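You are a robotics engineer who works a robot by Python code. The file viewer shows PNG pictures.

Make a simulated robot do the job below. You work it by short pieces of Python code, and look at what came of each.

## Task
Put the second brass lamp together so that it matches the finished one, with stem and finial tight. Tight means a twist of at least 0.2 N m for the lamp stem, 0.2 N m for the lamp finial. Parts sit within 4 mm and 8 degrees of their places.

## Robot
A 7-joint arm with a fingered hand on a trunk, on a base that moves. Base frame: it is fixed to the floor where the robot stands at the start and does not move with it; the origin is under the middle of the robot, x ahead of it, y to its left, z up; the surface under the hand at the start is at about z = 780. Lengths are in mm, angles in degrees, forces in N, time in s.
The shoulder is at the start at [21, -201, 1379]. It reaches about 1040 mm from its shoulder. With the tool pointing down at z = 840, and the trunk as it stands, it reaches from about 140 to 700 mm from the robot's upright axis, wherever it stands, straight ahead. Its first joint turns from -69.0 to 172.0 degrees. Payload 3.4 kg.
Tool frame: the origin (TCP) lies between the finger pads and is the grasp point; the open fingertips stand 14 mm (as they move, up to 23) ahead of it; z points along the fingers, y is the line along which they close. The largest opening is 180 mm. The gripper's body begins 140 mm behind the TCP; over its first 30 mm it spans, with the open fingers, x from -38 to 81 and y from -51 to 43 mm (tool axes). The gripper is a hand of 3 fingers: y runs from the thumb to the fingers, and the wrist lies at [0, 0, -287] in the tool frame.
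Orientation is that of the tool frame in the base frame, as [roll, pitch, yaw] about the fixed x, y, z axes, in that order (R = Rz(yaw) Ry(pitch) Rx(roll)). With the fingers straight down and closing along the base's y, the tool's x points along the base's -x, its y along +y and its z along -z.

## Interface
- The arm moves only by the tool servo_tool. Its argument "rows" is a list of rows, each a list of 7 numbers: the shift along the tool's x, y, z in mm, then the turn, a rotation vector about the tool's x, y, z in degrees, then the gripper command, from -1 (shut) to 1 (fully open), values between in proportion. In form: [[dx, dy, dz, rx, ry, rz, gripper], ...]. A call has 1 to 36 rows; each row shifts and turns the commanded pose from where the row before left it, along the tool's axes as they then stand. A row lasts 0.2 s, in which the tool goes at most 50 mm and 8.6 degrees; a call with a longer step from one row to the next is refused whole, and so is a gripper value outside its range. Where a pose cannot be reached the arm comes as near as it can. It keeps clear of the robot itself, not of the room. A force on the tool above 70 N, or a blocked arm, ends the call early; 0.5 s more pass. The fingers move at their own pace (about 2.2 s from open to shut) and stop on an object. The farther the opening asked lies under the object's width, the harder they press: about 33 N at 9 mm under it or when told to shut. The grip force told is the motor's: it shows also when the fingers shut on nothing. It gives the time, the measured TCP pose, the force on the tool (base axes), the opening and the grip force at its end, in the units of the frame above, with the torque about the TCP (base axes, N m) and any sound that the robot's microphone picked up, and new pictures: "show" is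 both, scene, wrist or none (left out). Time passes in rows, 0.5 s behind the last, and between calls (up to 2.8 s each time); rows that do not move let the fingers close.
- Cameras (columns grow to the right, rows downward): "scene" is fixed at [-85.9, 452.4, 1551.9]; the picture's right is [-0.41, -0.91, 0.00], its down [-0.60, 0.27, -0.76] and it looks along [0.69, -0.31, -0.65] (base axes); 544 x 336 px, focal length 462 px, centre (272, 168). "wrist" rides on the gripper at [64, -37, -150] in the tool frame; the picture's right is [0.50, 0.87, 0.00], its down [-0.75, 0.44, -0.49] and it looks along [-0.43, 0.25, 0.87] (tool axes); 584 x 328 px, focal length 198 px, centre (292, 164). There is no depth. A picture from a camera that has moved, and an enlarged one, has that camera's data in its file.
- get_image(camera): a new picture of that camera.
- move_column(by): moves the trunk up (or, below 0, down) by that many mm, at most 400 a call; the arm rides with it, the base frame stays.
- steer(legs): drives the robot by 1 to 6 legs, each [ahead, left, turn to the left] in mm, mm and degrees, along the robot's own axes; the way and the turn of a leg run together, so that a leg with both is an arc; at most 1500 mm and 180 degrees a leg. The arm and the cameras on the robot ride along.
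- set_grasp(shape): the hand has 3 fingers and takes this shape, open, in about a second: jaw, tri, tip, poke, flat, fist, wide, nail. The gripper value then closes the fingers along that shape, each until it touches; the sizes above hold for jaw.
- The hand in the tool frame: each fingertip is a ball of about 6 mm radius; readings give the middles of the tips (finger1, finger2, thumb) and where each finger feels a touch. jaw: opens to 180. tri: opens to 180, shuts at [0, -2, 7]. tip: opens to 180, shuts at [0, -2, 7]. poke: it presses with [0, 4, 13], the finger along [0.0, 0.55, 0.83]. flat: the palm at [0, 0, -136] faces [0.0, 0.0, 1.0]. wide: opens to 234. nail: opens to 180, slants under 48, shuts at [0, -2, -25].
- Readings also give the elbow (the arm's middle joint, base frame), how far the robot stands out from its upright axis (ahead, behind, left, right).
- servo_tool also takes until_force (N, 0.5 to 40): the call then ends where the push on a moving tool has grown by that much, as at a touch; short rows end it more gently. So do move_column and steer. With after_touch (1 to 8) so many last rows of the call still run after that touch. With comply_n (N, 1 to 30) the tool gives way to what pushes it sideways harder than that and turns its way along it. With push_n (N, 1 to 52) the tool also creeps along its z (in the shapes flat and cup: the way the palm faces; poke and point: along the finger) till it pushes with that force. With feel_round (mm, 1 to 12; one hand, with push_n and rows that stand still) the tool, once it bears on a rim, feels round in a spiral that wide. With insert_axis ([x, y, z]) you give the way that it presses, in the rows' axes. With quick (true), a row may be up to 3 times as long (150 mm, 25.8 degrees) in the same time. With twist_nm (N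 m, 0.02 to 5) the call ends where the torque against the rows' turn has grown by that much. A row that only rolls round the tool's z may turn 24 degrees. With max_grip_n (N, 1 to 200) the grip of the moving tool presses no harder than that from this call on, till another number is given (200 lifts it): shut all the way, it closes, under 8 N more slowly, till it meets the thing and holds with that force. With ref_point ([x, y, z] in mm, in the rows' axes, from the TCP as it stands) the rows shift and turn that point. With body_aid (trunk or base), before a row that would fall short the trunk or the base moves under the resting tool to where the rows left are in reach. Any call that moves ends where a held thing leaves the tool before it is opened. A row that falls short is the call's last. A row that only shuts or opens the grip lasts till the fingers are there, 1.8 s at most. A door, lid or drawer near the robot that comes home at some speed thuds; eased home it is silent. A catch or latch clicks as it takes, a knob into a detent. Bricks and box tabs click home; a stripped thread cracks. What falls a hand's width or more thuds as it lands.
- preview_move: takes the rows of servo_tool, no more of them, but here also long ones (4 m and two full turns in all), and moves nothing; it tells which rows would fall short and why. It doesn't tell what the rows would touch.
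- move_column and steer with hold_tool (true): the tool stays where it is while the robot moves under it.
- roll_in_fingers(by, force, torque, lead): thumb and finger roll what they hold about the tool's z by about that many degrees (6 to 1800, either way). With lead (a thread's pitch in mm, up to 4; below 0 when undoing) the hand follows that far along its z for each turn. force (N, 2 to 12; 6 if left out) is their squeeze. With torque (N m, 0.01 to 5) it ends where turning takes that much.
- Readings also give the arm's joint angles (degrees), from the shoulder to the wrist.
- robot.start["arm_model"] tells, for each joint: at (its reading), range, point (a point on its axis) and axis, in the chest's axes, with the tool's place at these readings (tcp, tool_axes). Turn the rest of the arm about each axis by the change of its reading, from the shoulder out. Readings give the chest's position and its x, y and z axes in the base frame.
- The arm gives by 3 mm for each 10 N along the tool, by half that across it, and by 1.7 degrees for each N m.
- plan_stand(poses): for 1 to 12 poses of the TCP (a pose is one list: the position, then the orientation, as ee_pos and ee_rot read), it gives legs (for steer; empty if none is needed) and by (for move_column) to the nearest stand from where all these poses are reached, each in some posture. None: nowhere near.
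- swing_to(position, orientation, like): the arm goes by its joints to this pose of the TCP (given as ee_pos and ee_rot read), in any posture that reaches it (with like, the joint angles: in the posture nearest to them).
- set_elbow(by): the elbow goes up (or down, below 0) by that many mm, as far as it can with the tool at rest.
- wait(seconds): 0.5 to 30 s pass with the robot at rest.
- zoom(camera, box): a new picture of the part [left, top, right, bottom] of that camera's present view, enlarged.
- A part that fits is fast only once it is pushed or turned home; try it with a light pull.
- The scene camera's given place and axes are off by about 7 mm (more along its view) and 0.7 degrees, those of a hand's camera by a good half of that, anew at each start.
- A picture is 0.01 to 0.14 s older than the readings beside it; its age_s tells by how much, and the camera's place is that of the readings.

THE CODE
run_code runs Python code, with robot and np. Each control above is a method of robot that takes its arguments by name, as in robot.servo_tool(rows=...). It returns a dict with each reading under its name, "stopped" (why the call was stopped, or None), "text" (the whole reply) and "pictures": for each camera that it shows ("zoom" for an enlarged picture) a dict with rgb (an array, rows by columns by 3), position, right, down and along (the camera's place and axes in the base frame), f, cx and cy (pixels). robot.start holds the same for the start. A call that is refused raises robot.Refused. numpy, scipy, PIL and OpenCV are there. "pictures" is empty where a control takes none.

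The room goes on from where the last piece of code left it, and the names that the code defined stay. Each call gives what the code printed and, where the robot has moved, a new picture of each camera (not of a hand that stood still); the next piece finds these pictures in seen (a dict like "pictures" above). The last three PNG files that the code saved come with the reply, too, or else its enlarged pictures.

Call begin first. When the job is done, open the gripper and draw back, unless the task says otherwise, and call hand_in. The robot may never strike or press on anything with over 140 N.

Request:
begin()

```text
The code runs in /workdir/runs/start0.
time_s: 0.0
ee_pos: [314.2, -413.1, 1108.0]
ee_rot: [179.9, -0.1, 180.0]
contact_force: [0.0, 0.5, 0.2]
ft_torque: [0.04, 0.01, 0.01]
width: 179.8
grasp_force: 0.1
shape: jaw
fingertips: [[83.1, 48.1, 7.2], [-82.8, 47.4, 6.8], [0.1, -96.4, 6.1]]
joint angles: [2.8, 127.2, -27.0, 123.0, -65.8, 53.3, 104.8]
elbow: [40.2, -516.4, 1602.5]
trunk travel left (down, up): [-485.0, 58.0]
robot x, y, heading: [0.8, 2.2, 0.1]
stands out: [406.0, 256.0, 238.0, 604.0]
chest position: [2.2, -8.8, 1379.4]
chest axes: [[1.0, 0.0, -0.0031], [0.0, 1.0, 0.0057], [0.0031, -0.0057, 1.0]]
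at 0 s; pictures: scene, wrist
```

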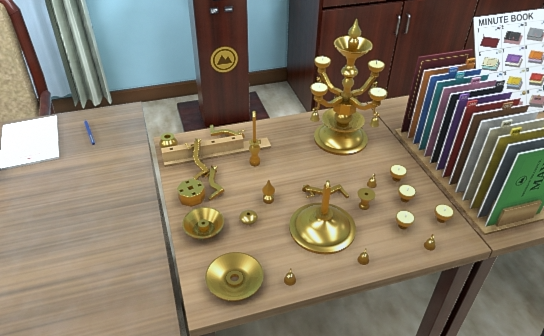

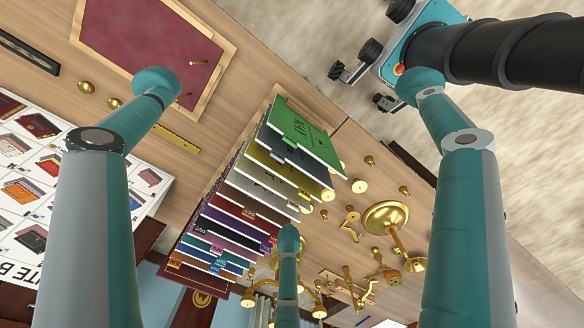

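```python
import numpy as np, cv2
from PIL import Image
print({k:v for k,v in robot.start.items() if k not in ('pictures',)})
def save(p,name): Image.fromarray(p['rgb']).save(name)
z=robot.zoom(camera='scene',box=[290,10,410,165]); save(z['pictures']['zoom'],'z1.png'); print(z['text'])
z=robot.zoom(camera='scene',box=[150,100,290,240]); save(z['pictures']['zoom'],'z2.png')
z=robot.zoom(camera='scene',box=[280,150,460,280]); save(z['pictures']['zoom'],'z3.png')
print({k:(v if k!='rgb' else v.shape) for k,v in z['pictures']['zoom'].items()})
```

```text
{'stopped': None, 'text': 'time_s: 0.0\nee_pos: [314.2, -413.1, 1108.0]\nee_rot: [179.9, -0.1, 180.0]\ncontact_force: [0.0, 0.5, 0.2]\nft_torque: [0.04, 0.01, 0.01]\nwidth: 179.8\ngrasp_force: 0.1\nshape: jaw\nfingertips: [[83.1, 48.1, 7.2], [-82.8, 47.4, 6.8], [0.1, -96.4, 6.1]]\njoint angles: [2.8, 127.2, -27.0, 123.0, -65.8, 53.3, 104.8]\nelbow: [40.2, -516.4, 1602.5]\ntrunk travel left (down, up): [-485.0, 58.0]\nrobot x, y, heading: [0.8, 2.2, 0.1]\nstands out: [406.0, 256.0, 238.0, 604.0]\nchest position: [2.2, -8.8, 1379.4]\nchest axes: [[1.0, 0.0, -0.0031], [0.0, 1.0, 0.0057], [0.0031, -0.0057, 1.0]]', 'time_s': 0.0, 'ee_pos': [314.2, -413.1, 1108.0], 'ee_rot': [179.9, -0.1, 180.0], 'contact_force': [0.0, 0.5, 0.2], 'ft_torque': [0.04, 0.01, 0.01], 'width': 179.8, 'grasp_force': 0.1, 'shape': 'jaw', 'fingertips': [[83.1, 48.1, 7.2], [-82.8, 47.4, 6.8], [0.1, -96.4, 6.1]], 'joint angles': [2.8, 127.2, -27.0, 123.0, -65.8, 53.3, 104.8], 'elbow': [40.2, -516.4, 1602.5], 'trunk travel left (down, up)': [-485.0, 58.0], 'robot x, y, heading': [0.8, 2.2, 0.1], 'stands out': [406.0, 256.0, 238.0, 604.0], 'chest position': [2.2, -8.8, 1379.4], 'chest axes': [[1.0, 0.0, -0.0031], [0.0, 1.0, 0.0057], [0.0031, -0.0057, 1.0]],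 'arm_model': {'at': [2.79, 127.18, -27.04, 123.04, -65.8, 53.34, 104.84], 'range': [[-66.0, 170.0], [-23.0, 147.0], [-147.0, 147.0], [2.0, 144.0], [-164.0, 164.0], [-115.0, 115.0], [-172.0, 172.0]], 'point': [[18.3, -118.2, 1.3], [18.3, -193.2, 1.7], [14.8, -284.7, 71.9], [35.9, -507.3, 225.5], [139.3, -510.7, 168.6], [310.0, -398.1, 24.0], [310.2, -398.6, -31.0]], 'axis': [[0.0, -1.0, 0.0057], [-0.9988, -0.0003, -0.0498], [-0.0301, -0.7933, 0.608], [0.4187, 0.5424, 0.7284], [0.7773, 0.2007, -0.5962], [-0.2567, 0.9664, -0.0093], [0.0033, -0.0088, -1.0]], 'slides': [False, False, False, False, False, False, False], 'tcp': [311.0, -400.6, -263.2], 'tool_axes': [[-1.0, -0.0006, -0.0033], [-0.0005, 1.0, -0.0088], [0.0033, -0.0088, -1.0]]}}
2.17 times; it has an f, cx and cy of its own
{'position': array([ -85.9,  452.4, 1551.9]), 'right': array([-0.41  , -0.9121,  0.    ]), 'down': array([-0.5953,  0.2676, -0.7576]), 'along': array([ 0.691 , -0.3106, -0.6527]), 'f': 1193.0, 'cx': 18.7, 'cy': 46.5, 'age_s': 0.075, 'rgb': (336, 544, 3)}
at 0 s; pictures: z1.png, z2.png, z3.png
```

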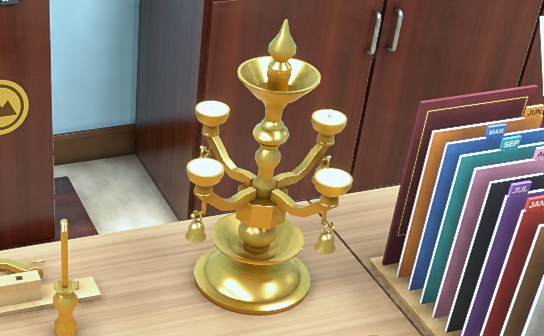

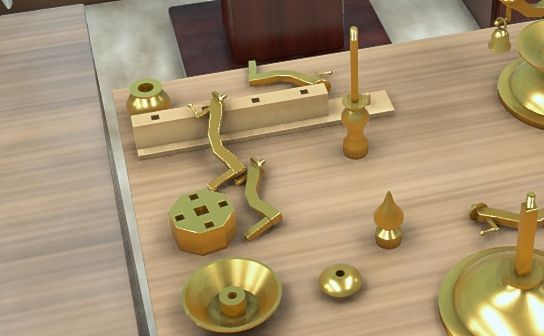

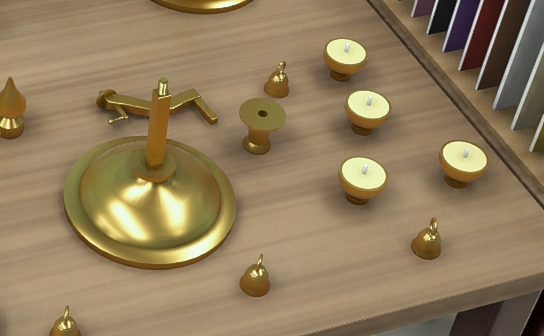

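```python
def zoom(cam,box,name=None,scale=2):
    z=robot.zoom(camera=cam,box=box); p=z['pictures']['zoom']
    if name:
        im=Image.fromarray(p['rgb']); im=im.resize((im.width*scale,im.height*scale),Image.BICUBIC); im.save(name)
    return p
A1=zoom('scene',[305,15,395,71],'z1.png')
A2=zoom('scene',[302,58,392,114],'z2.png')
A3=zoom('scene',[300,100,390,156],'z3.png')
```

```text
at 0 s; pictures: z1.png, z2.png, z3.png
```

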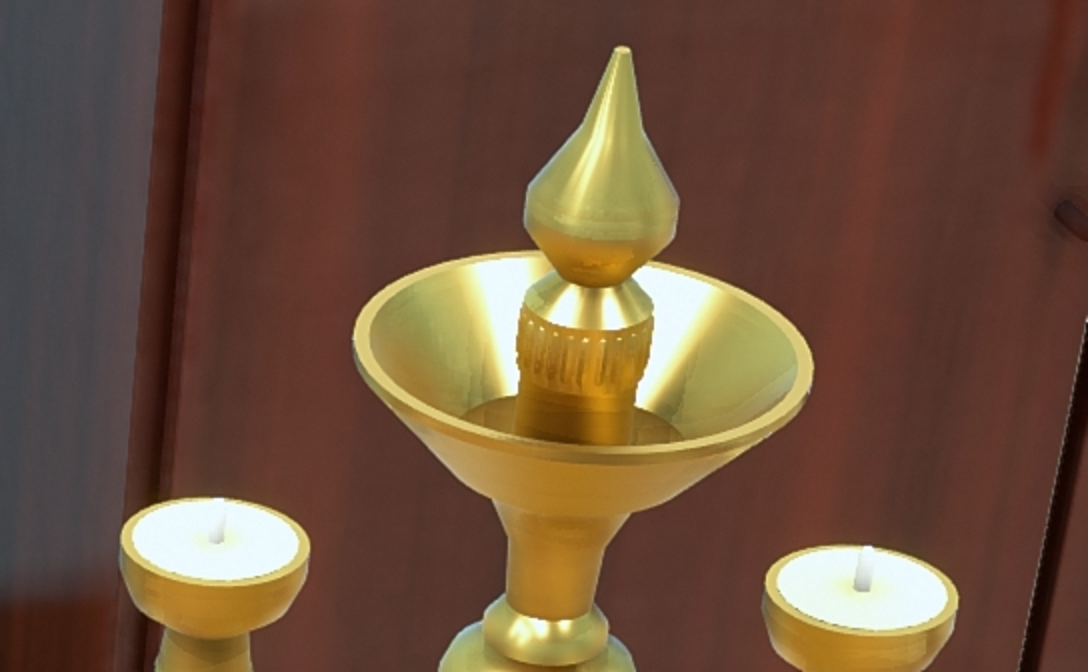

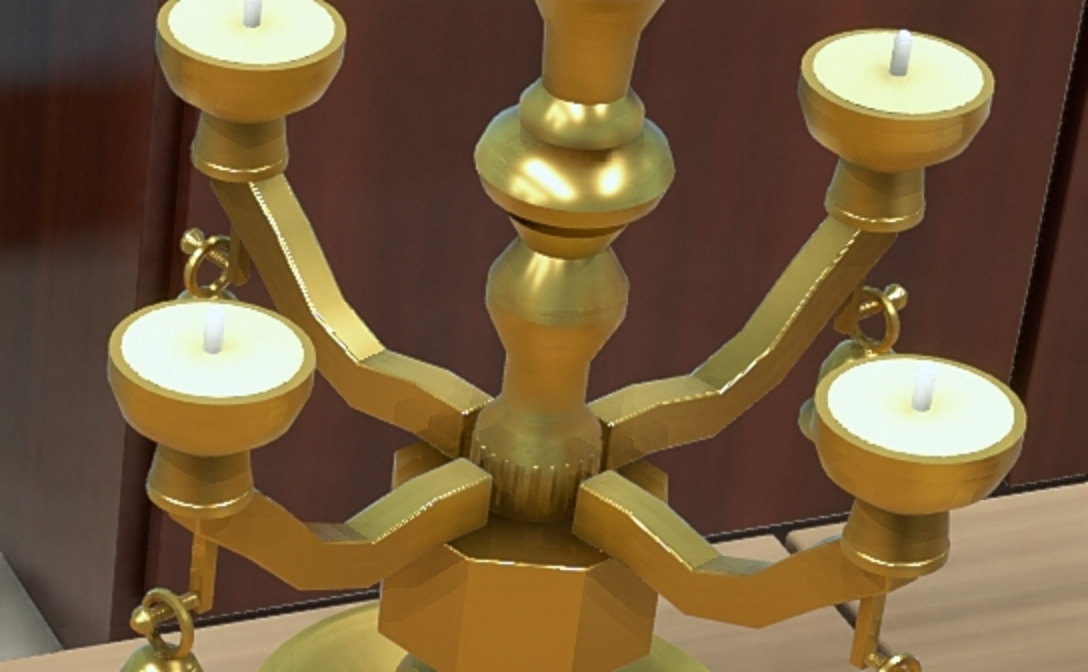

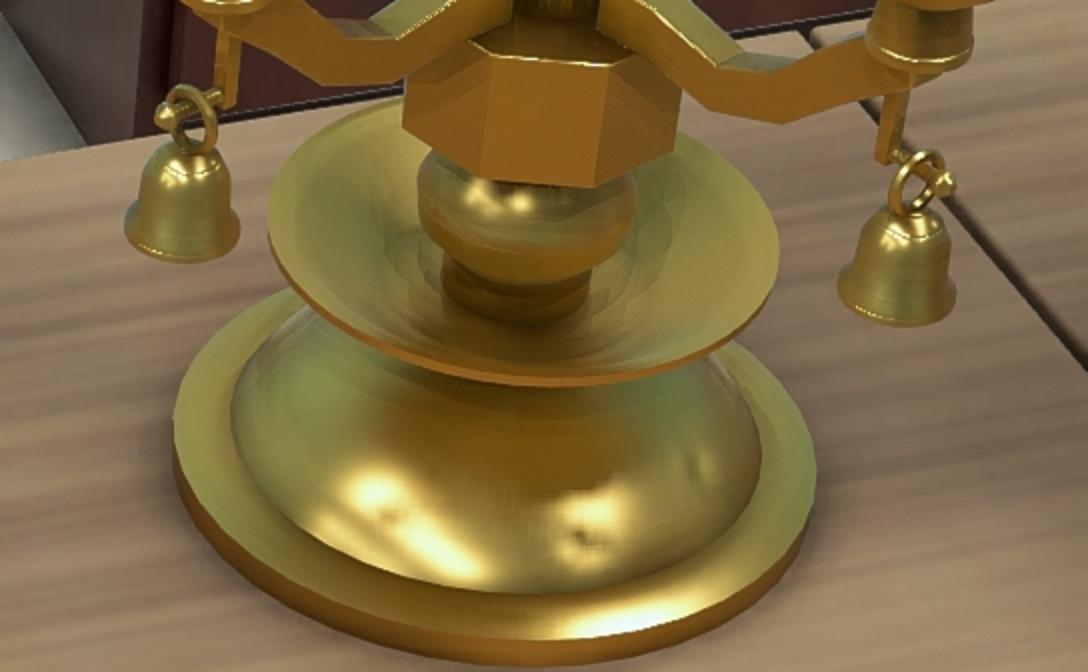

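```python
B1=zoom('scene',[155,115,245,171],'z1.png')
B2=zoom('scene',[165,155,255,211],'z2.png')
B3=zoom('scene',[175,195,265,251],'z3.png')
```

```text
at 0 s; pictures: z1.png, z2.png, z3.png
```

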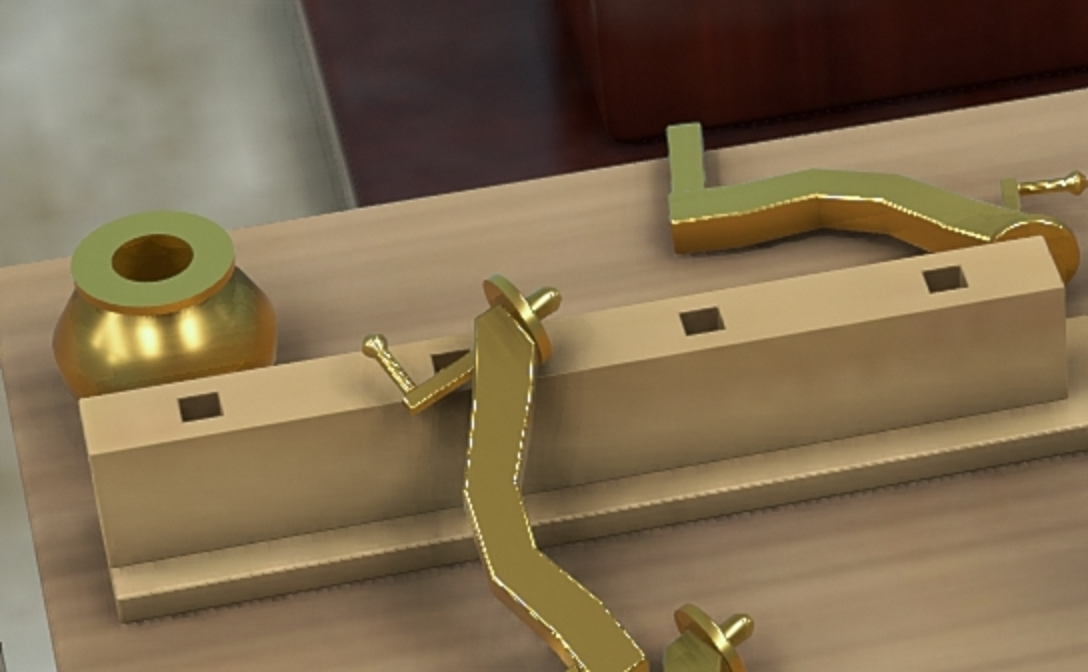

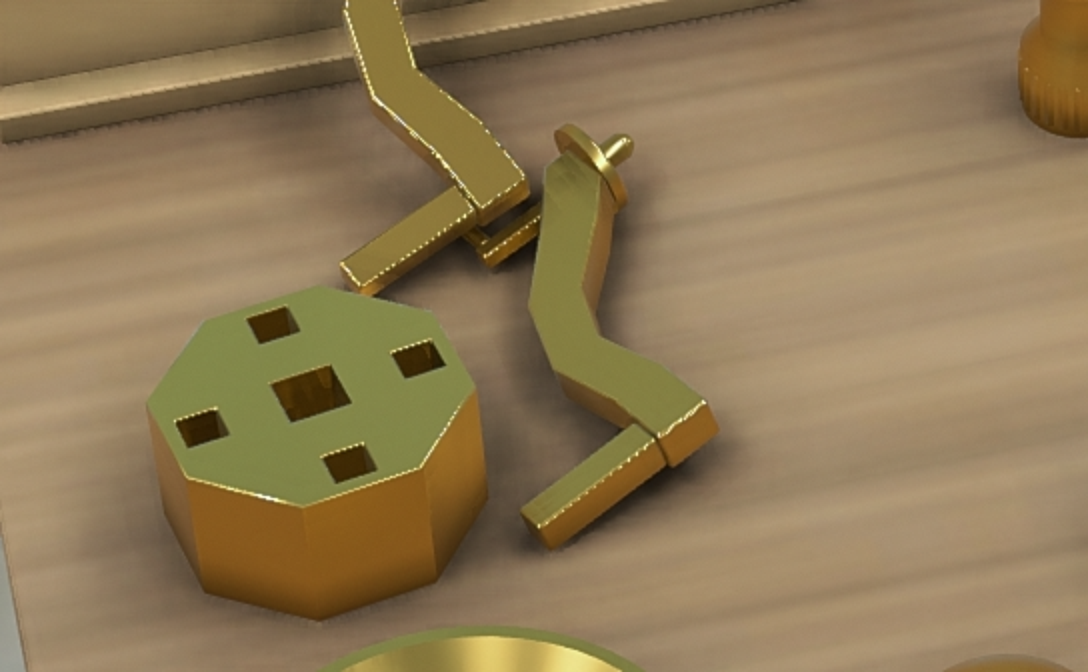

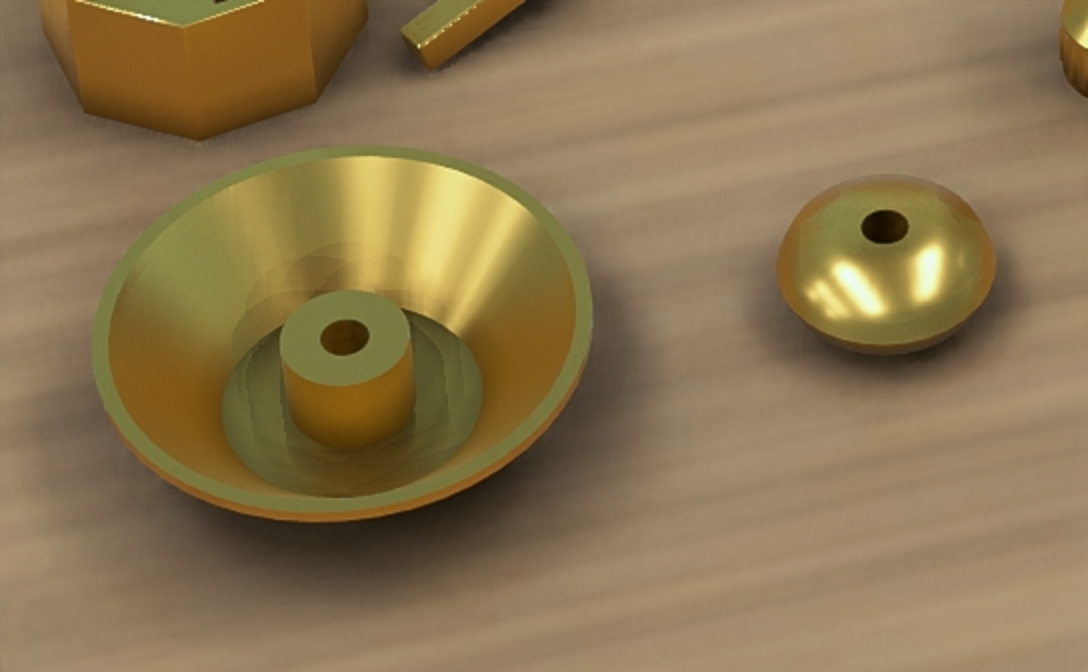

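```python
B4=zoom('scene',[205,108,305,170],'z1.png')
B5=zoom('scene',[290,170,380,226],'z2.png')
B6=zoom('scene',[205,248,305,304],'z3.png')
```

```text
at 0 s; pictures: z1.png, z2.png, z3.png
```

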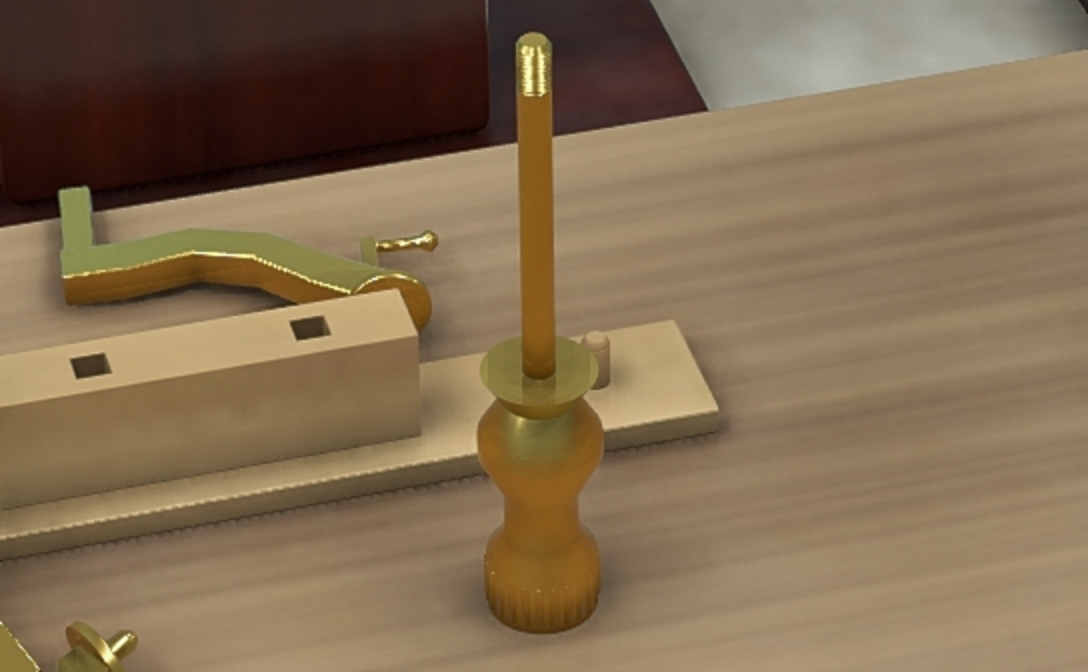

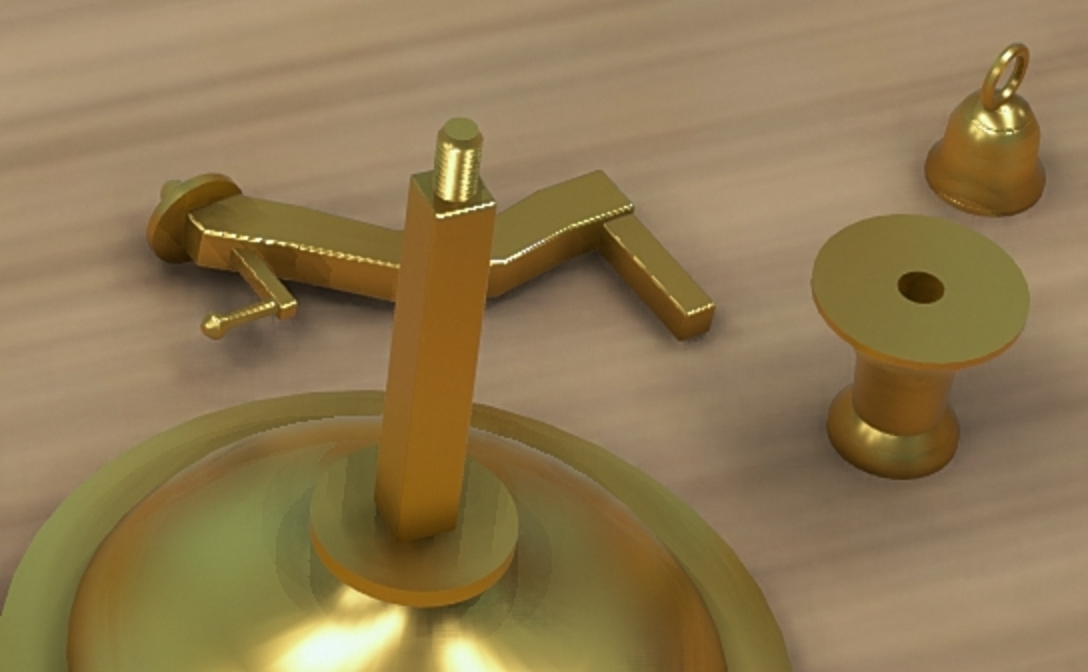

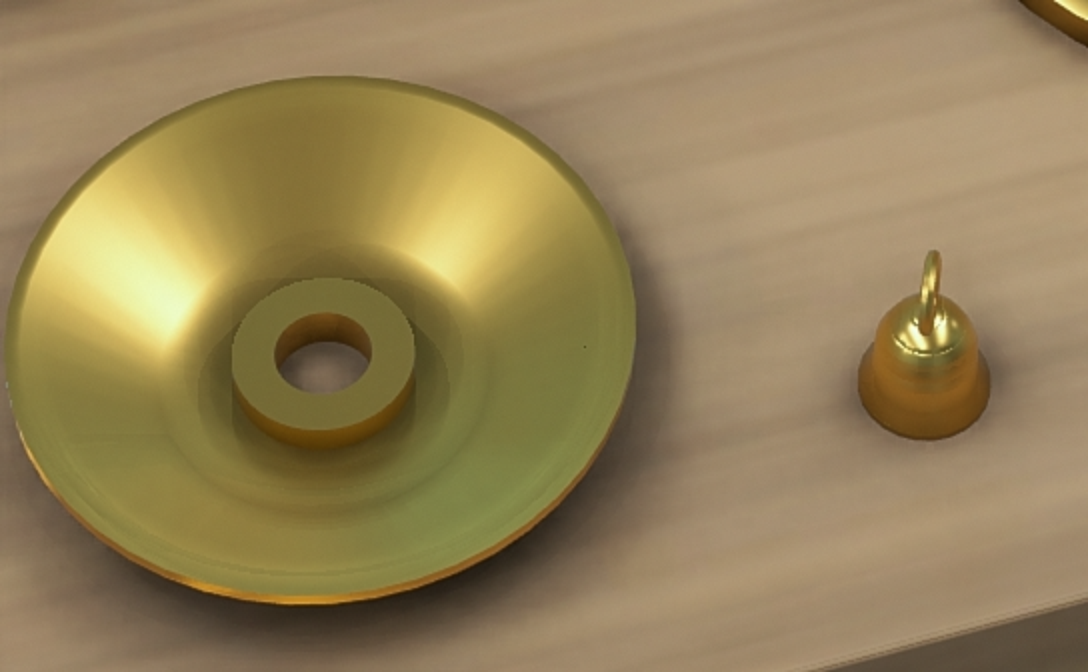

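```python
from scipy.spatial.transform import Rotation as Rot
np.set_printoptions(precision=1,suppress=True,linewidth=160)
def ray(p,u,v):
    d=np.array(p['along'])+np.array(p['right'])*(u-p['cx'])/p['f']+np.array(p['down'])*(v-p['cy'])/p['f']
    return np.array(p['position'],float), d/np.linalg.norm(d)
def onz(p,u,v,z):
    o,d=ray(p,u,v); return o+d*(z-o[2])/d[2]
def proj(p,X):
    X=np.asarray(X,float)-p['position']
    w=X@p['along']; return np.stack([p['cx']+p['f']*(X@p['right'])/w, p['cy']+p['f']*(X@p['down'])/w],-1)
def vert(p,u,v,xy):
    o,d=ray(p,u,v); t=((np.array(xy[:2])-o[:2])@d[:2])/(d[:2]@d[:2]); return o+d*t
S0=robot.start['pictures']['scene']
print({k:v for k,v in S0.items() if k!='rgb'})
print({k:v for k,v in robot.start['pictures']['wrist'].items() if k!='rgb'})
for n,(u,v,z) in dict(base=(322,229,785),dish=(235,277,790),bowl=(204,227,785),hub=(191,196,780),ball=(168,145,790),bead=(248,218,788),finial=(268,199,780),stem=(255,163,780),spool=(364,205,780),
   bell1=(290,281,780),bell2=(364,260,780),bell3=(430,246,780),bell4=(372,184,780),cup1=(398,177,780),cup2=(406,198,780),cup3=(405,224,780),cup4=(443,218,780),ref=(341,139,785),
   armA=(228,133,785),armB=(197,158,810),armC=(212,185,785),armD=(325,191,785),c1=(189,333,780),c2=(490,252,780),c3=(151,135,780),c4=(377,106,780)).items():
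    print(n,onz(S0,u,v,z))
```

```text
{'position': array([ -85.9,  452.4, 1551.9]), 'right': array([-0.4, -0.9,  0. ]), 'down': array([-0.6,  0.3, -0.8]), 'along': array([ 0.7, -0.3, -0.7]), 'f': 461.6, 'cx': 272.0, 'cy': 168.0, 'age_s': 0.075}
{'position': array([ 249.2, -451.5, 1258.1]), 'right': array([-0.5,  0.9,  0. ]), 'down': array([0.8, 0.4, 0.5]), 'along': array([ 0.4,  0.2, -0.9]), 'f': 198.2, 'cx': 292.0, 'cy': 164.0, 'age_s': 0.097}
base [492.6  71.4 785. ]
dish [448.5 292.7 790. ]
bowl [605.1 307.1 785. ]
hub [717.1 304.  780. ]
ball [921.4 305.7 790. ]
bead [587.6 208.9 788. ]
finial [632.2 140.  780. ]
stem [767.5 117.2 780. ]
spool [521.7 -57.1 780. ]
bell1 [401.5 193.9 780. ]
bell2 [385.3  30.7 780. ]
bell3 [ 359.1 -118.7  780. ]
bell4 [ 575.2 -114.8  780. ]
cup1 [ 570.4 -188.7  780. ]
cup2 [ 500.5 -161.2  780. ]
cup3 [ 433.1 -108.4  780. ]
cup4 [ 412.7 -198.4  780. ]
ref [ 759.6 -135.4  785. ]
armA [912.9 138.1 785. ]
armB [812.5 256.3 810. ]
armC [728.1 247.1 785. ]
armD [596.4   5.9 785. ]
c1 [375.4 409.8 780. ]
c2 [ 294.  -223.9  780. ]
c3 [998.7 335.5 780. ]
c4 [ 863.6 -323.8  780. ]
at 0 s; pictures: none, as the robot has not moved
```

```python
np.set_printoptions(precision=2,suppress=True,linewidth=160)
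class St: pass
st=St(); st.last=robot.start; st.grip=1.0
def RofE(e): return Rot.from_euler('xyz',e,degrees=True).as_matrix()
def EofR(R): return Rot.from_matrix(R).as_euler('xyz',degrees=True)
def Rz(a): return Rot.from_euler('z',a,degrees=True).as_matrix()
def Rx(a): return Rot.from_euler('x',a,degrees=True).as_matrix()
def Ry(a): return Rot.from_euler('y',a,degrees=True).as_matrix()
RD=np.diag([-1.,1,-1])
def down(yaw=0): return Rz(yaw)@RD
def cur():
    return np.array(st.last['ee_pos'],float),RofE(st.last['ee_rot'])
def brief(r):
    ex=[l for l in r['text'].split('\n') if l.split(':')[0] not in ('time_s','ee_pos','ee_rot','contact_force','ft_torque','width','grasp_force','shape','fingertips','joint angles','elbow','trunk travel left (down, up)','robot x, y, heading','stands out','chest position','chest axes')]
    print('t',r['time_s'],'p',r['ee_pos'],'e',r['ee_rot'],'F',r['contact_force'],'T',r['ft_torque'],'w',r['width'],'g',r['grasp_force'],'|',r['stopped'] or '',' '.join(ex))
def upd(r,v=True):
    st.last=r
    if v: brief(r)
    return r
def mkrows(p0,R0,p1,R1,g,step=30,rstep=6,nmin=1):
    rv=Rot.from_matrix(R0.T@R1).as_rotvec(degrees=True)
    n=int(max(nmin,np.ceil(np.linalg.norm(p1-p0)/step),np.ceil(np.linalg.norm(rv)/rstep)))
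    rows=[];R=R0.copy(); dR=Rot.from_rotvec(rv/n,degrees=True).as_matrix()
    for i in range(n):
        d=R.T@((p1-p0)/n); rows.append([*map(float,d),*map(float,rv/n),float(g)]); R=R@dR
    return rows
def goto(p=None,R=None,g=None,step=30,rstep=6,v=True,hold=0,**kw):
    p0,R0=cur()
    p=p0 if p is None else np.array(p,float); R=R0 if R is None else R
    if g is not None: st.grip=g
    rows=mkrows(p0,R0,p,R,st.grip,step,rstep)+[[0,0,0,0,0,0,float(st.grip)]]*hold
    while rows:
        r=robot.servo_tool(rows=rows[:36],**kw); rows=rows[36:]
        upd(r,v and (not rows or r['stopped']))
        if r['stopped']: break
    return r
def prev(p,R):
    p0,R0=cur(); r=robot.preview_move(rows=mkrows(p0,R0,np.array(p,float),R,st.grip,100,20)); print(r['text']); return r
def pic(cam='wrist'):
    r=robot.get_image(camera=cam); return r['pictures'][cam]
print(vert(S0,357,19,[759.6,-135.4]))
prev([400,50,1130],down(0))
goto([314,-413,1140],down(0))
goto([380,-20,1140],down(0))
print(st.last['text'])
```

```text
[ 757.91 -137.82 1125.48]
every row is in reach
fingertips at the last pose, as now bent (base frame): [[315.0, 99.0, 1125.0], [481.0, 99.0, 1125.0], [398.0, -45.0, 1125.0]]
t 1.7 p [313.2, -411.9, 1140.9] e [179.8, -0.1, 180.0] F [0.0, 0.2, 0.6] T [-0.01, 0.0, -0.02] w 179.8 g 0.0 |  joints allow a turn about the tool's z of: [90.0, -280.0]
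t 8.0 p [381.7, -19.9, 1140.6] e [-179.7, 0.3, 180.0] F [0.3, 0.3, -0.6] T [0.0, -0.02, 0.01] w 179.8 g 0.1 |  joints allow a turn about the tool's z of: [0.0, -340.0]
time_s: 8.0
ee_pos: [381.7, -19.9, 1140.6]
ee_rot: [-179.7, 0.3, 180.0]
contact_force: [0.3, 0.3, -0.6]
ft_torque: [0.0, -0.02, 0.01]
width: 179.8
grasp_force: 0.1
shape: jaw
fingertips: [[83.1, 48.1, 7.2], [-82.8, 47.4, 6.8], [0.1, -96.4, 6.1]]
joint angles: [78.3, 28.9, -72.2, 114.1, -95.1, 105.4, 172.9]
elbow: [368.0, -359.0, 1338.9]
joints allow a turn about the tool's z of: [0.0, -340.0]
trunk travel left (down, up): [-485.0, 58.0]
robot x, y, heading: [0.9, 2.2, 0.1]
stands out: [488.0, 256.0, 238.0, 437.0]
chest position: [4.6, -3.8, 1401.8]
chest axes: [[1.0, 0.0, -0.0036], [0.0, 1.0, 0.0021], [0.0036, -0.0021, 1.0]]
at 8 s; pictures: scene, wrist
```

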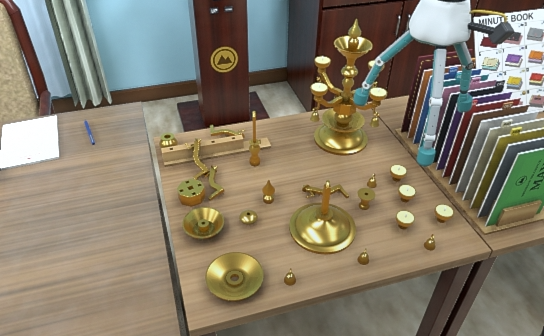

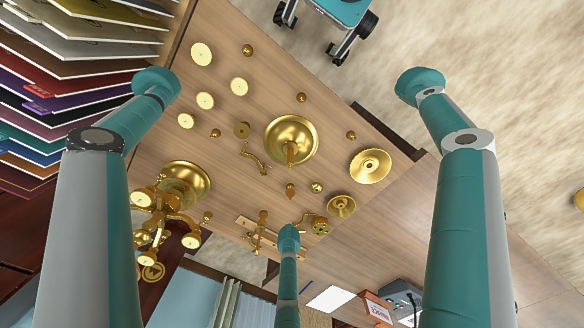

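```python
def grip(g,n=1,v=True,**kw):
    st.grip=g
    return upd(robot.servo_tool(rows=[[0,0,0,0,0,0,float(g)]]*n,**kw),v)
goto([420,80,1050],down(60))
ims=[]
for sh in ['jaw','tri','tip','nail']:
    r=upd(robot.set_grasp(shape=sh),False); print(sh,r['width'],r['fingertips'])
    for g in [0,-0.4,-0.6,-0.8,-1]:
        r=grip(g,3,False); print('  ',g,r['width'],r['grasp_force'],r['fingertips'])
        if g==-0.6: ims.append(zoom('scene',[260,20,460,200])['rgb'])
    grip(1,3,False)
Image.fromarray(np.vstack([np.hstack(ims[:2]),np.hstack(ims[2:])])).save('z1.png')
print(st.last['text'])
```

```text
t 10.7 p [418.4, 81.6, 1049.4] e [179.6, -0.1, -120.2] F [0.1, -0.5, 0.3] T [0.0, 0.01, -0.02] w 179.8 g 0.1 |  joints allow a turn about the tool's z of: [70.0, -280.0]
jaw 179.8 [[83.1, 48.1, 7.2], [-82.8, 47.4, 6.8], [0.1, -96.4, 6.1]]
   0 90.7 0.1 [[44.1, 26.4, 8.5], [-45.1, 26.2, 7.7], [0.3, -51.8, 6.7]]
   -0.4 51.8 0.0 [[29.1, 17.8, 8.0], [-27.7, 15.6, 8.6], [-0.3, -33.8, 8.5]]
   -0.6 35.4 0.1 [[20.7, 11.9, 7.3], [-20.6, 13.0, 6.5], [-0.1, -24.2, 7.0]]
   -0.8 17.4 0.1 [[13.2, 8.0, 7.4], [-12.5, 8.1, 7.2], [0.1, -16.0, 6.9]]
   -1 0.2 33.4 [[5.2, 2.6, 7.1], [-1.3, 5.5, 7.1], [-0.2, -0.3, 3.9]]
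tri 179.9 [[83.2, 48.5, 8.3], [-83.3, 48.3, 8.1], [0.3, -96.6, 7.2]]
   0 89.8 0.0 [[44.2, 24.8, 7.9], [-45.0, 24.7, 8.3], [-0.3, -51.2, 7.1]]
   -0.4 53.0 0.0 [[29.0, 16.4, 6.4], [-28.8, 17.0, 8.5], [0.8, -33.4, 6.8]]
   -0.6 35.6 0.1 [[20.5, 12.2, 6.9], [-20.9, 12.0, 6.9], [-0.5, -23.7, 7.2]]
   -0.8 18.0 0.0 [[13.3, 6.5, 7.0], [-12.9, 7.9, 7.7], [0.1, -14.8, 7.3]]
   -1 0.1 33.0 [[2.7, 5.8, 7.1], [-3.5, 3.7, 7.2], [-0.1, -0.5, 4.9]]
tip 178.5 [[82.9, 47.9, 6.4], [-83.2, 47.7, 6.9], [0.0, -96.5, 7.2]]
   0 89.8 0.0 [[44.1, 25.5, 7.2], [-43.7, 26.2, 7.5], [-0.4, -51.5, 8.0]]
   -0.4 53.1 0.0 [[29.2, 16.8, 6.1], [-28.9, 16.0, 7.0], [-0.2, -32.4, 8.2]]
   -0.6 36.4 0.1 [[20.9, 11.8, 6.4], [-20.2, 11.7, 6.5], [-0.1, -24.8, 7.5]]
   -0.8 17.3 0.1 [[13.6, 8.2, 6.6], [-12.3, 7.0, 6.6], [0.5, -15.0, 7.4]]
   -1 0.0 33.3 [[2.2, 4.1, 7.3], [-4.2, 4.4, 7.2], [-0.2, -1.1, 5.1]]
nail 179.4 [[82.6, 48.2, 7.5], [-82.8, 47.5, 7.1], [0.0, -96.4, 8.2]]
   0 88.9 0.1 [[44.0, 24.9, 8.7], [-44.1, 26.2, 6.6], [0.0, -51.6, 6.7]]
   -0.4 54.3 0.1 [[24.9, 14.0, -16.0], [-25.1, 14.0, -17.1], [-0.5, -29.5, -17.0]]
   -0.6 35.6 0.1 [[19.8, 12.4, -25.4], [-21.3, 11.6, -25.0], [0.5, -24.2, -24.9]]
   -0.8 16.9 0.1 [[13.3, 6.4, -24.6], [-12.9, 8.5, -25.2], [-0.3, -15.8, -25.6]]
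   -1 0.0 33.1 [[4.3, 2.7, -25.6], [-3.9, 3.2, -26.6], [0.6, -3.7, -26.9]]
time_s: 53.6
ee_pos: [417.9, 81.1, 1049.3]
ee_rot: [179.5, -0.1, -119.9]
contact_force: [0.7, 0.1, 0.2]
mean force: [-0.19, -0.01, -0.23]
ft_torque: [0.0, 0.01, 0.01]
width: 179.4
grasp_force: 0.1
shape: nail
fingertips: [[84.4, 47.9, 7.0], [-84.1, 48.2, 7.1], [-0.4, -96.6, 7.1]]
joint angles: [77.5, 15.5, -83.5, 97.2, -101.4, 94.4, 110.4]
elbow: [389.6, -273.3, 1318.9]
joints allow a turn about the tool's z of: [70.0, -280.0]
trunk travel left (down, up): [-500.0, 43.0]
robot x, y, heading: [0.8, 2.2, 0.1]
stands out: [528.0, 256.0, 238.0, 339.0]
chest position: [4.1, -4.2, 1395.3]
chest axes: [[1.0, 0.0, -0.0042], [0.0, 1.0, 0.0022], [0.0042, -0.0022, 1.0]]
at 54 s; pictures: scene, wrist, z1.png
```

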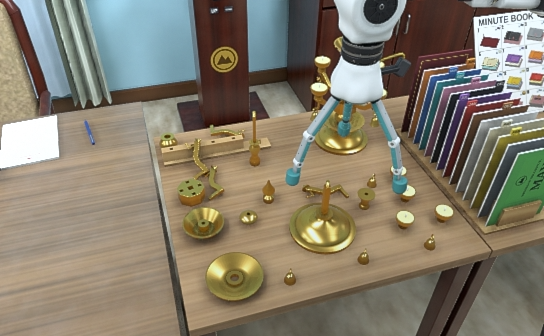

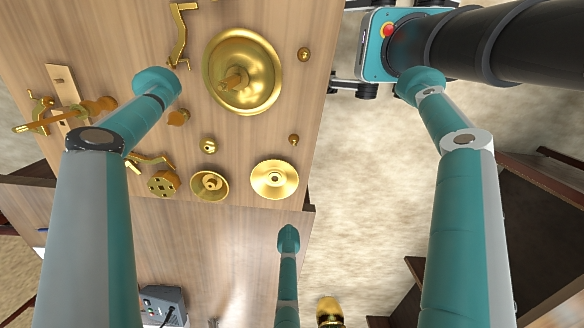

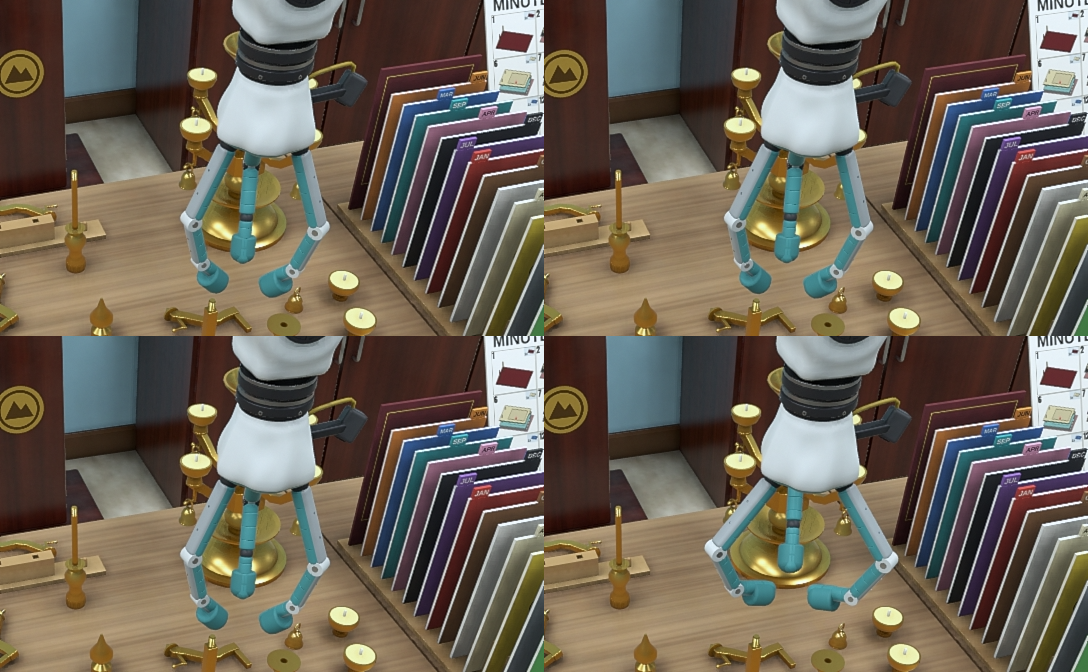

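```python
upd(robot.set_grasp(shape='jaw'),False)
def gw(w): return float(np.clip(w/90-1,-1,1))
grip(gw(24),3)
print(st.last['fingertips'])
p,R=cur(); c=proj(S0,p); print(c)
Z=zoom('scene',[c[0]-45,c[1]-36,c[0]+45,c[1]+20],'z1.png')
W=zoom('wrist',[192,100,392,212],'z2.png')
```

```text
t 57.5 p [417.9, 81.1, 1049.3] e [179.5, -0.1, -119.9] F [-0.5, 0.8, 0.4] T [0.0, -0.01, 0.0] w 22.5 g 0.1 |  mean force: [-0.13, 0.06, 0.13] joints allow a turn about the tool's z of: [70.0, -280.0]
[[15.8, 8.7, 8.1], [-15.9, 8.6, 6.7], [-0.1, -17.9, 7.4]]
[349.04 157.21]
at 58 s; pictures: scene, wrist, z1.png, z2.png
```

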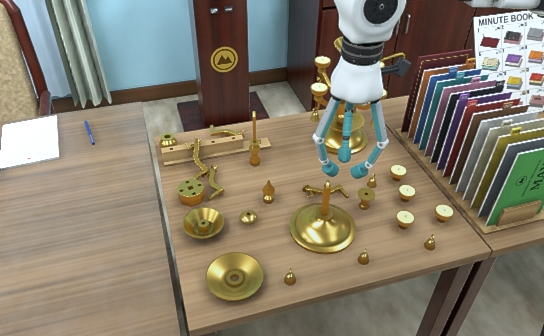

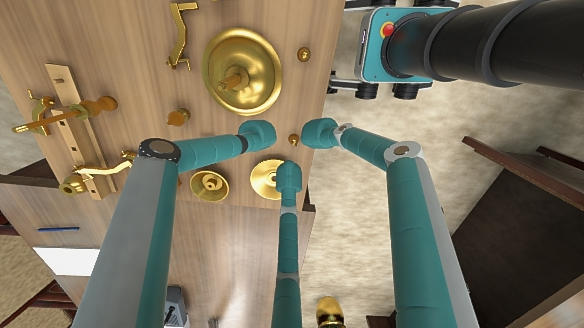

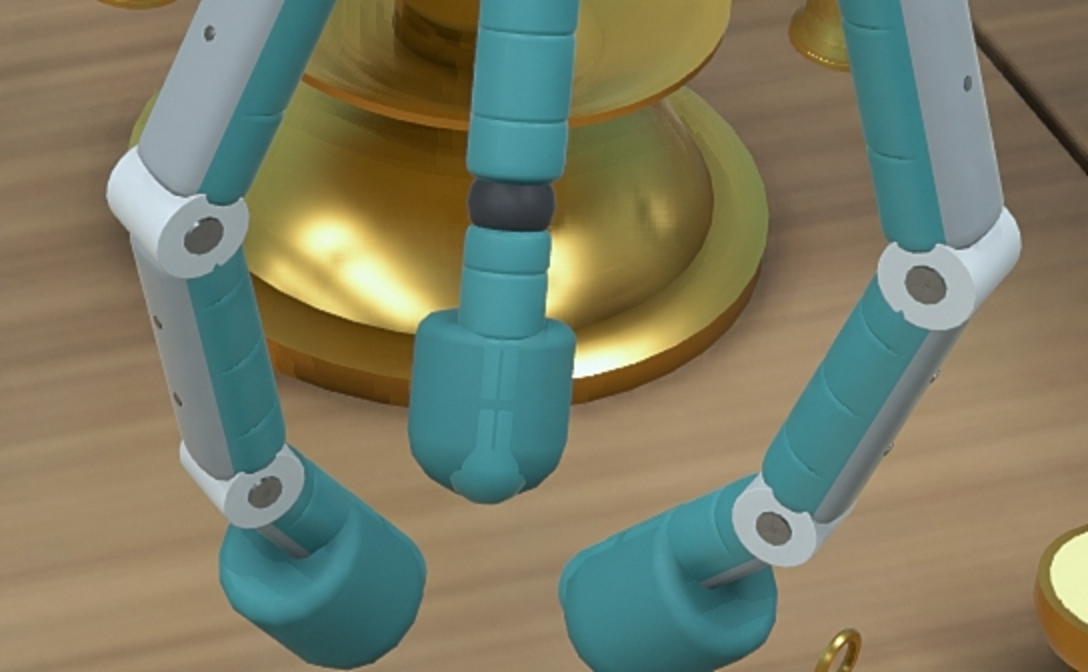

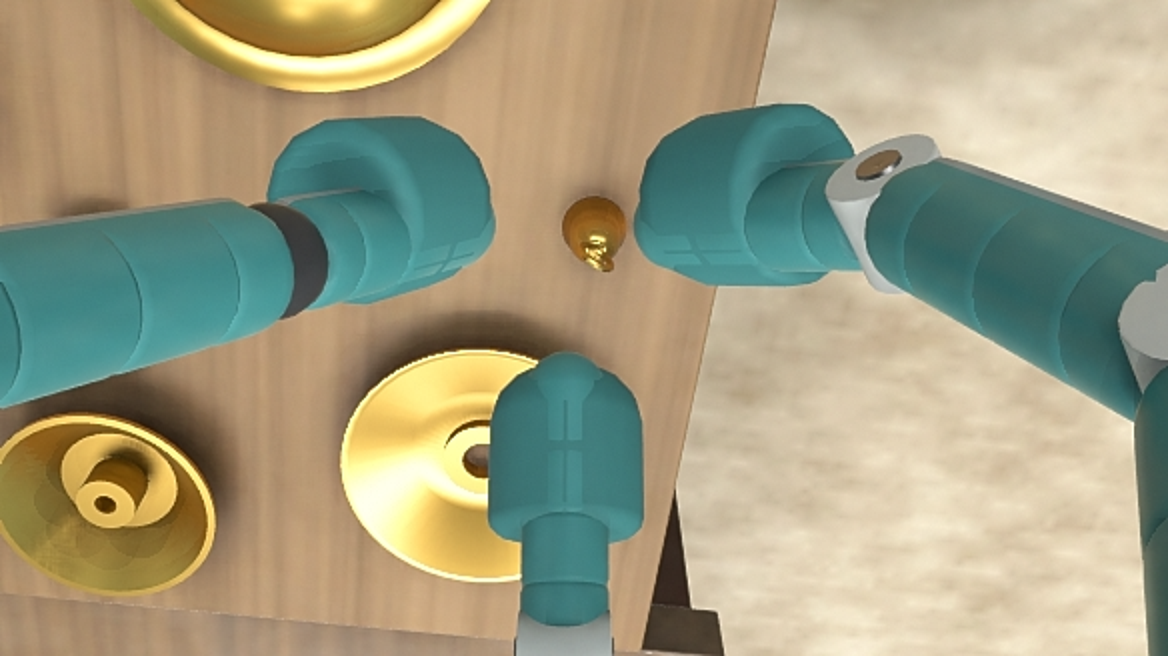

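```python
import time
SZ={'wrist':(584,328),'scene':(544,336)}
def hires(cam,k=2,box=None):
    Wd,H=SZ[cam]; tw,th=Wd/k,H/k
    if box is None: x0,y0,nx,ny=0,0,k,k
    else: x0,y0,nx,ny=box
    rows=[];first=None
    for j in range(ny):
        row=[]
        for i in range(nx):
            p=robot.zoom(camera=cam,box=[x0+i*tw,y0+j*th,x0+(i+1)*tw,y0+(j+1)*th])['pictures']['zoom']
            if first is None: first=dict(p)
            else:
                if abs(p['cx']+i*Wd-first['cx'])>0.3 or abs(p['cy']+j*H-first['cy'])>0.3: print('tile mismatch',p['cx']+i*Wd-first['cx'],p['cy']+j*H-first['cy'])
            row.append(p['rgb'])
        rows.append(np.hstack(row))
    first['rgb']=np.vstack(rows); first['cam']=cam; first['tool']=cur()
    return first
grip(1,3)
t=time.time(); Hh=hires('wrist',2); print(time.time()-t,{k:v for k,v in Hh.items() if k!='rgb'}); save(Hh,'z1.png')
t=time.time(); Sh=hires('scene',2); print(time.time()-t,{k:v for k,v in Sh.items() if k!='rgb'}); save(Sh,'z2.png')
p,R=cur(); np.set_printoptions(precision=4)
print(R.T@(Hh['position']-p),R.T@Hh['right'],R.T@Hh['down'],R.T@Hh['along'])
W0=robot.start['pictures']['wrist'];p0=np.array(robot.start['ee_pos']);R0=RofE(robot.start['ee_rot'])
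print(R0.T@(W0['position']-p0),R0.T@W0['right'],R0.T@W0['down'],R0.T@W0['along'])
np.set_printoptions(precision=2)
```

```text
t 59.9 p [417.9, 81.1, 1049.3] e [179.5, -0.1, -119.9] F [-0.2, -0.8, 0.2] T [-0.02, -0.02, 0.02] w 179.1 g 0.0 |  mean force: [-0.14, -0.02, 0.05] joints allow a turn about the tool's z of: [70.0, -280.0]
2.6016499996185303 {'position': array([ 416.7,    6.4, 1200.9]), 'right': array([-1.  , -0.  ,  0.01]), 'down': array([0.  , 0.87, 0.5 ]), 'along': array([-0.01,  0.5 , -0.87]), 'f': 396.4, 'cx': 584.0, 'cy': 328.0, 'age_s': 0.078, 'cam': 'wrist', 'tool': (array([ 417.9,   81.1, 1049.3]), array([[-0.5 , -0.87, -0.01],
       [-0.87,  0.5 ,  0.  ],
       [ 0.  ,  0.01, -1.  ]]))}
2.115344524383545 {'position': array([ -85.9,  452.4, 1551.9]), 'right': array([-0.41, -0.91,  0.  ]), 'down': array([-0.6 ,  0.27, -0.76]), 'along': array([ 0.69, -0.31, -0.65]), 'f': 923.2, 'cx': 544.0, 'cy': 336.0, 'age_s': 0.09, 'cam': 'scene', 'tool': (array([ 417.9,   81.1, 1049.3]), array([[-0.5 , -0.87, -0.01],
       [-0.87,  0.5 ,  0.  ],
       [ 0.  ,  0.01, -1.  ]]))}
[  65.6199  -34.8734 -151.7958] [0.5001 0.866  0.001 ] [-0.7531  0.4356 -0.493 ] [-0.4274  0.2458  0.8699]
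[  65.2619  -38.1382 -150.0531] [0.4999 0.8661 0.0002] [-0.7534  0.435  -0.4932] [-0.4272  0.2464  0.8699]
at 60 s; pictures: scene, wrist, z1.png, z2.png
```

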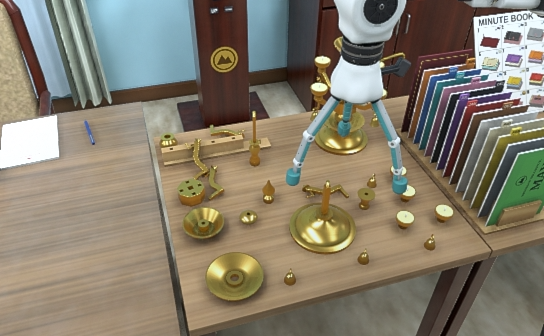

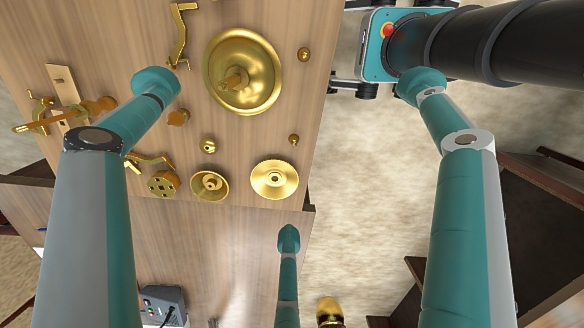

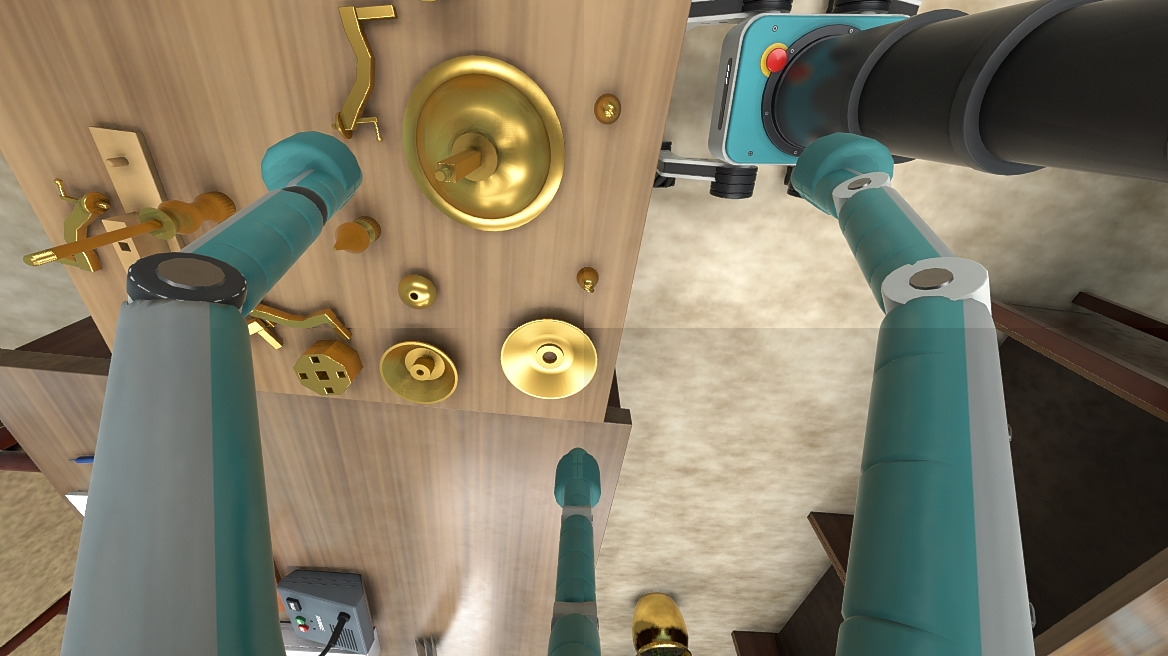

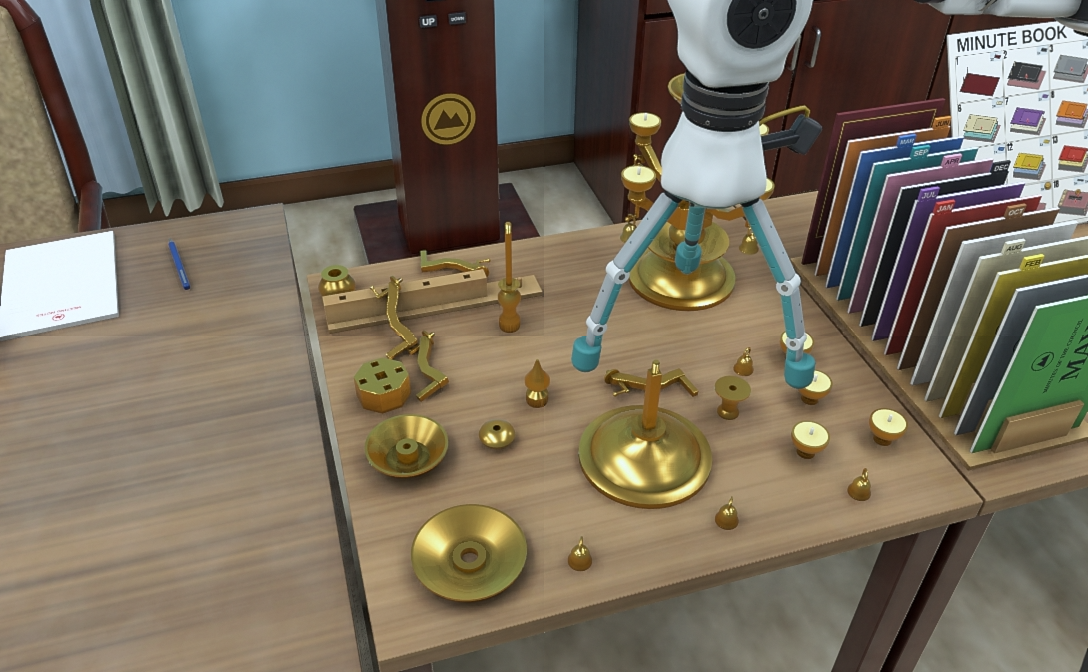

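```python
views=[Hh]; Hh['target']=np.array([420,80,1050.])
for (x,y,z,yaw) in [(420,80,1020,10),(500,0,1020,40),(560,60,1010,75),(600,140,1020,120),(580,200,1000,165),(540,240,1020,210)]:
    r=goto([x,y,z],down(yaw),hold=2)
    h=hires('wrist',2); h['target']=np.array([x,y,z],float); views.append(h)
    p,R=cur(); print(R.T@(h['position']-p), r['joint angles'])
```

```text
t 62.3 p [420.2, 79.3, 1020.6] e [179.9, 0.2, -170.1] F [0.6, -0.8, 0.4] T [0.04, 0.02, 0.01] w 179.1 g 0.1 |  mean force: [0.28, 0.24, 0.28] joints allow a turn about the tool's z of: [20.0, -330.0]
[  65.19  -35.98 -149.99] [72.4, 15.5, -81.6, 96.6, -106.8, 95.3, 159.2]
t 64.0 p [499.3, 0.5, 1021.4] e [-180.0, 0.1, -140.1] F [0.6, -0.1, 0.0] T [-0.03, 0.0, 0.02] w 179.1 g 0.2 |  mean force: [0.24, -0.76, -0.05] joints allow a turn about the tool's z of: [60.0, -280.0]
[  63.77  -37.45 -150.51] [75.8, 24.5, -81.6, 90.2, -103.3, 92.3, 114.6]
t 65.7 p [559.9, 58.4, 1008.0] e [-179.8, -0.5, -104.9] F [-0.2, -0.4, 0.4] T [-0.03, 0.04, 0.06] w 179.1 g 0.0 |  mean force: [0.57, 0.27, 0.12] joints allow a turn about the tool's z of: [100.0, -240.0]
[  63.69  -35.23 -150.83] [78.7, 12.8, -83.9, 71.4, -102.2, 90.1, 72.9]
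t 67.9 p [600.3, 141.2, 1022.7] e [-179.8, 0.3, -60.0] F [0.7, -0.1, 0.1] T [0.03, 0.01, -0.01] w 179.1 g 0.2 |  mean force: [0.42, 0.18, -0.15] joints allow a turn about the tool's z of: [150.0, -190.0]
[  64.42  -35.05 -148.62] [81.5, -1.8, -84.7, 49.7, -100.0, 88.4, 21.2]
t 71.0 p [581.3, 199.2, 998.0] e [-179.8, 0.0, -15.1] F [-0.3, -0.5, 0.7] T [0.02, 0.0, 0.01] w 179.1 g 0.0 |  mean force: [-0.1, 0.32, -0.01] joints allow a turn about the tool's z of: [190.0, -140.0]
[  63.1   -36.92 -151.07] [80.4, -10.0, -87.2, 42.5, -99.9, 85.8, -22.3]
t 73.1 p [536.8, 240.9, 1019.5] e [179.9, 0.2, 30.2] F [-0.3, -0.6, 0.5] T [-0.03, 0.0, 0.0] w 179.1 g 0.1 |  mean force: [-0.78, -0.01, 0.47] joints allow a turn about the tool's z of: [230.0, -110.0]
[  64.3   -36.17 -150.59] [82.3, -13.3, -88.3, 46.1, -98.0, 87.4, -60.6]
at 73 s; pictures: scene, wrist, 094_zoom.png, 095_zoom.png, 096_zoom.png
```

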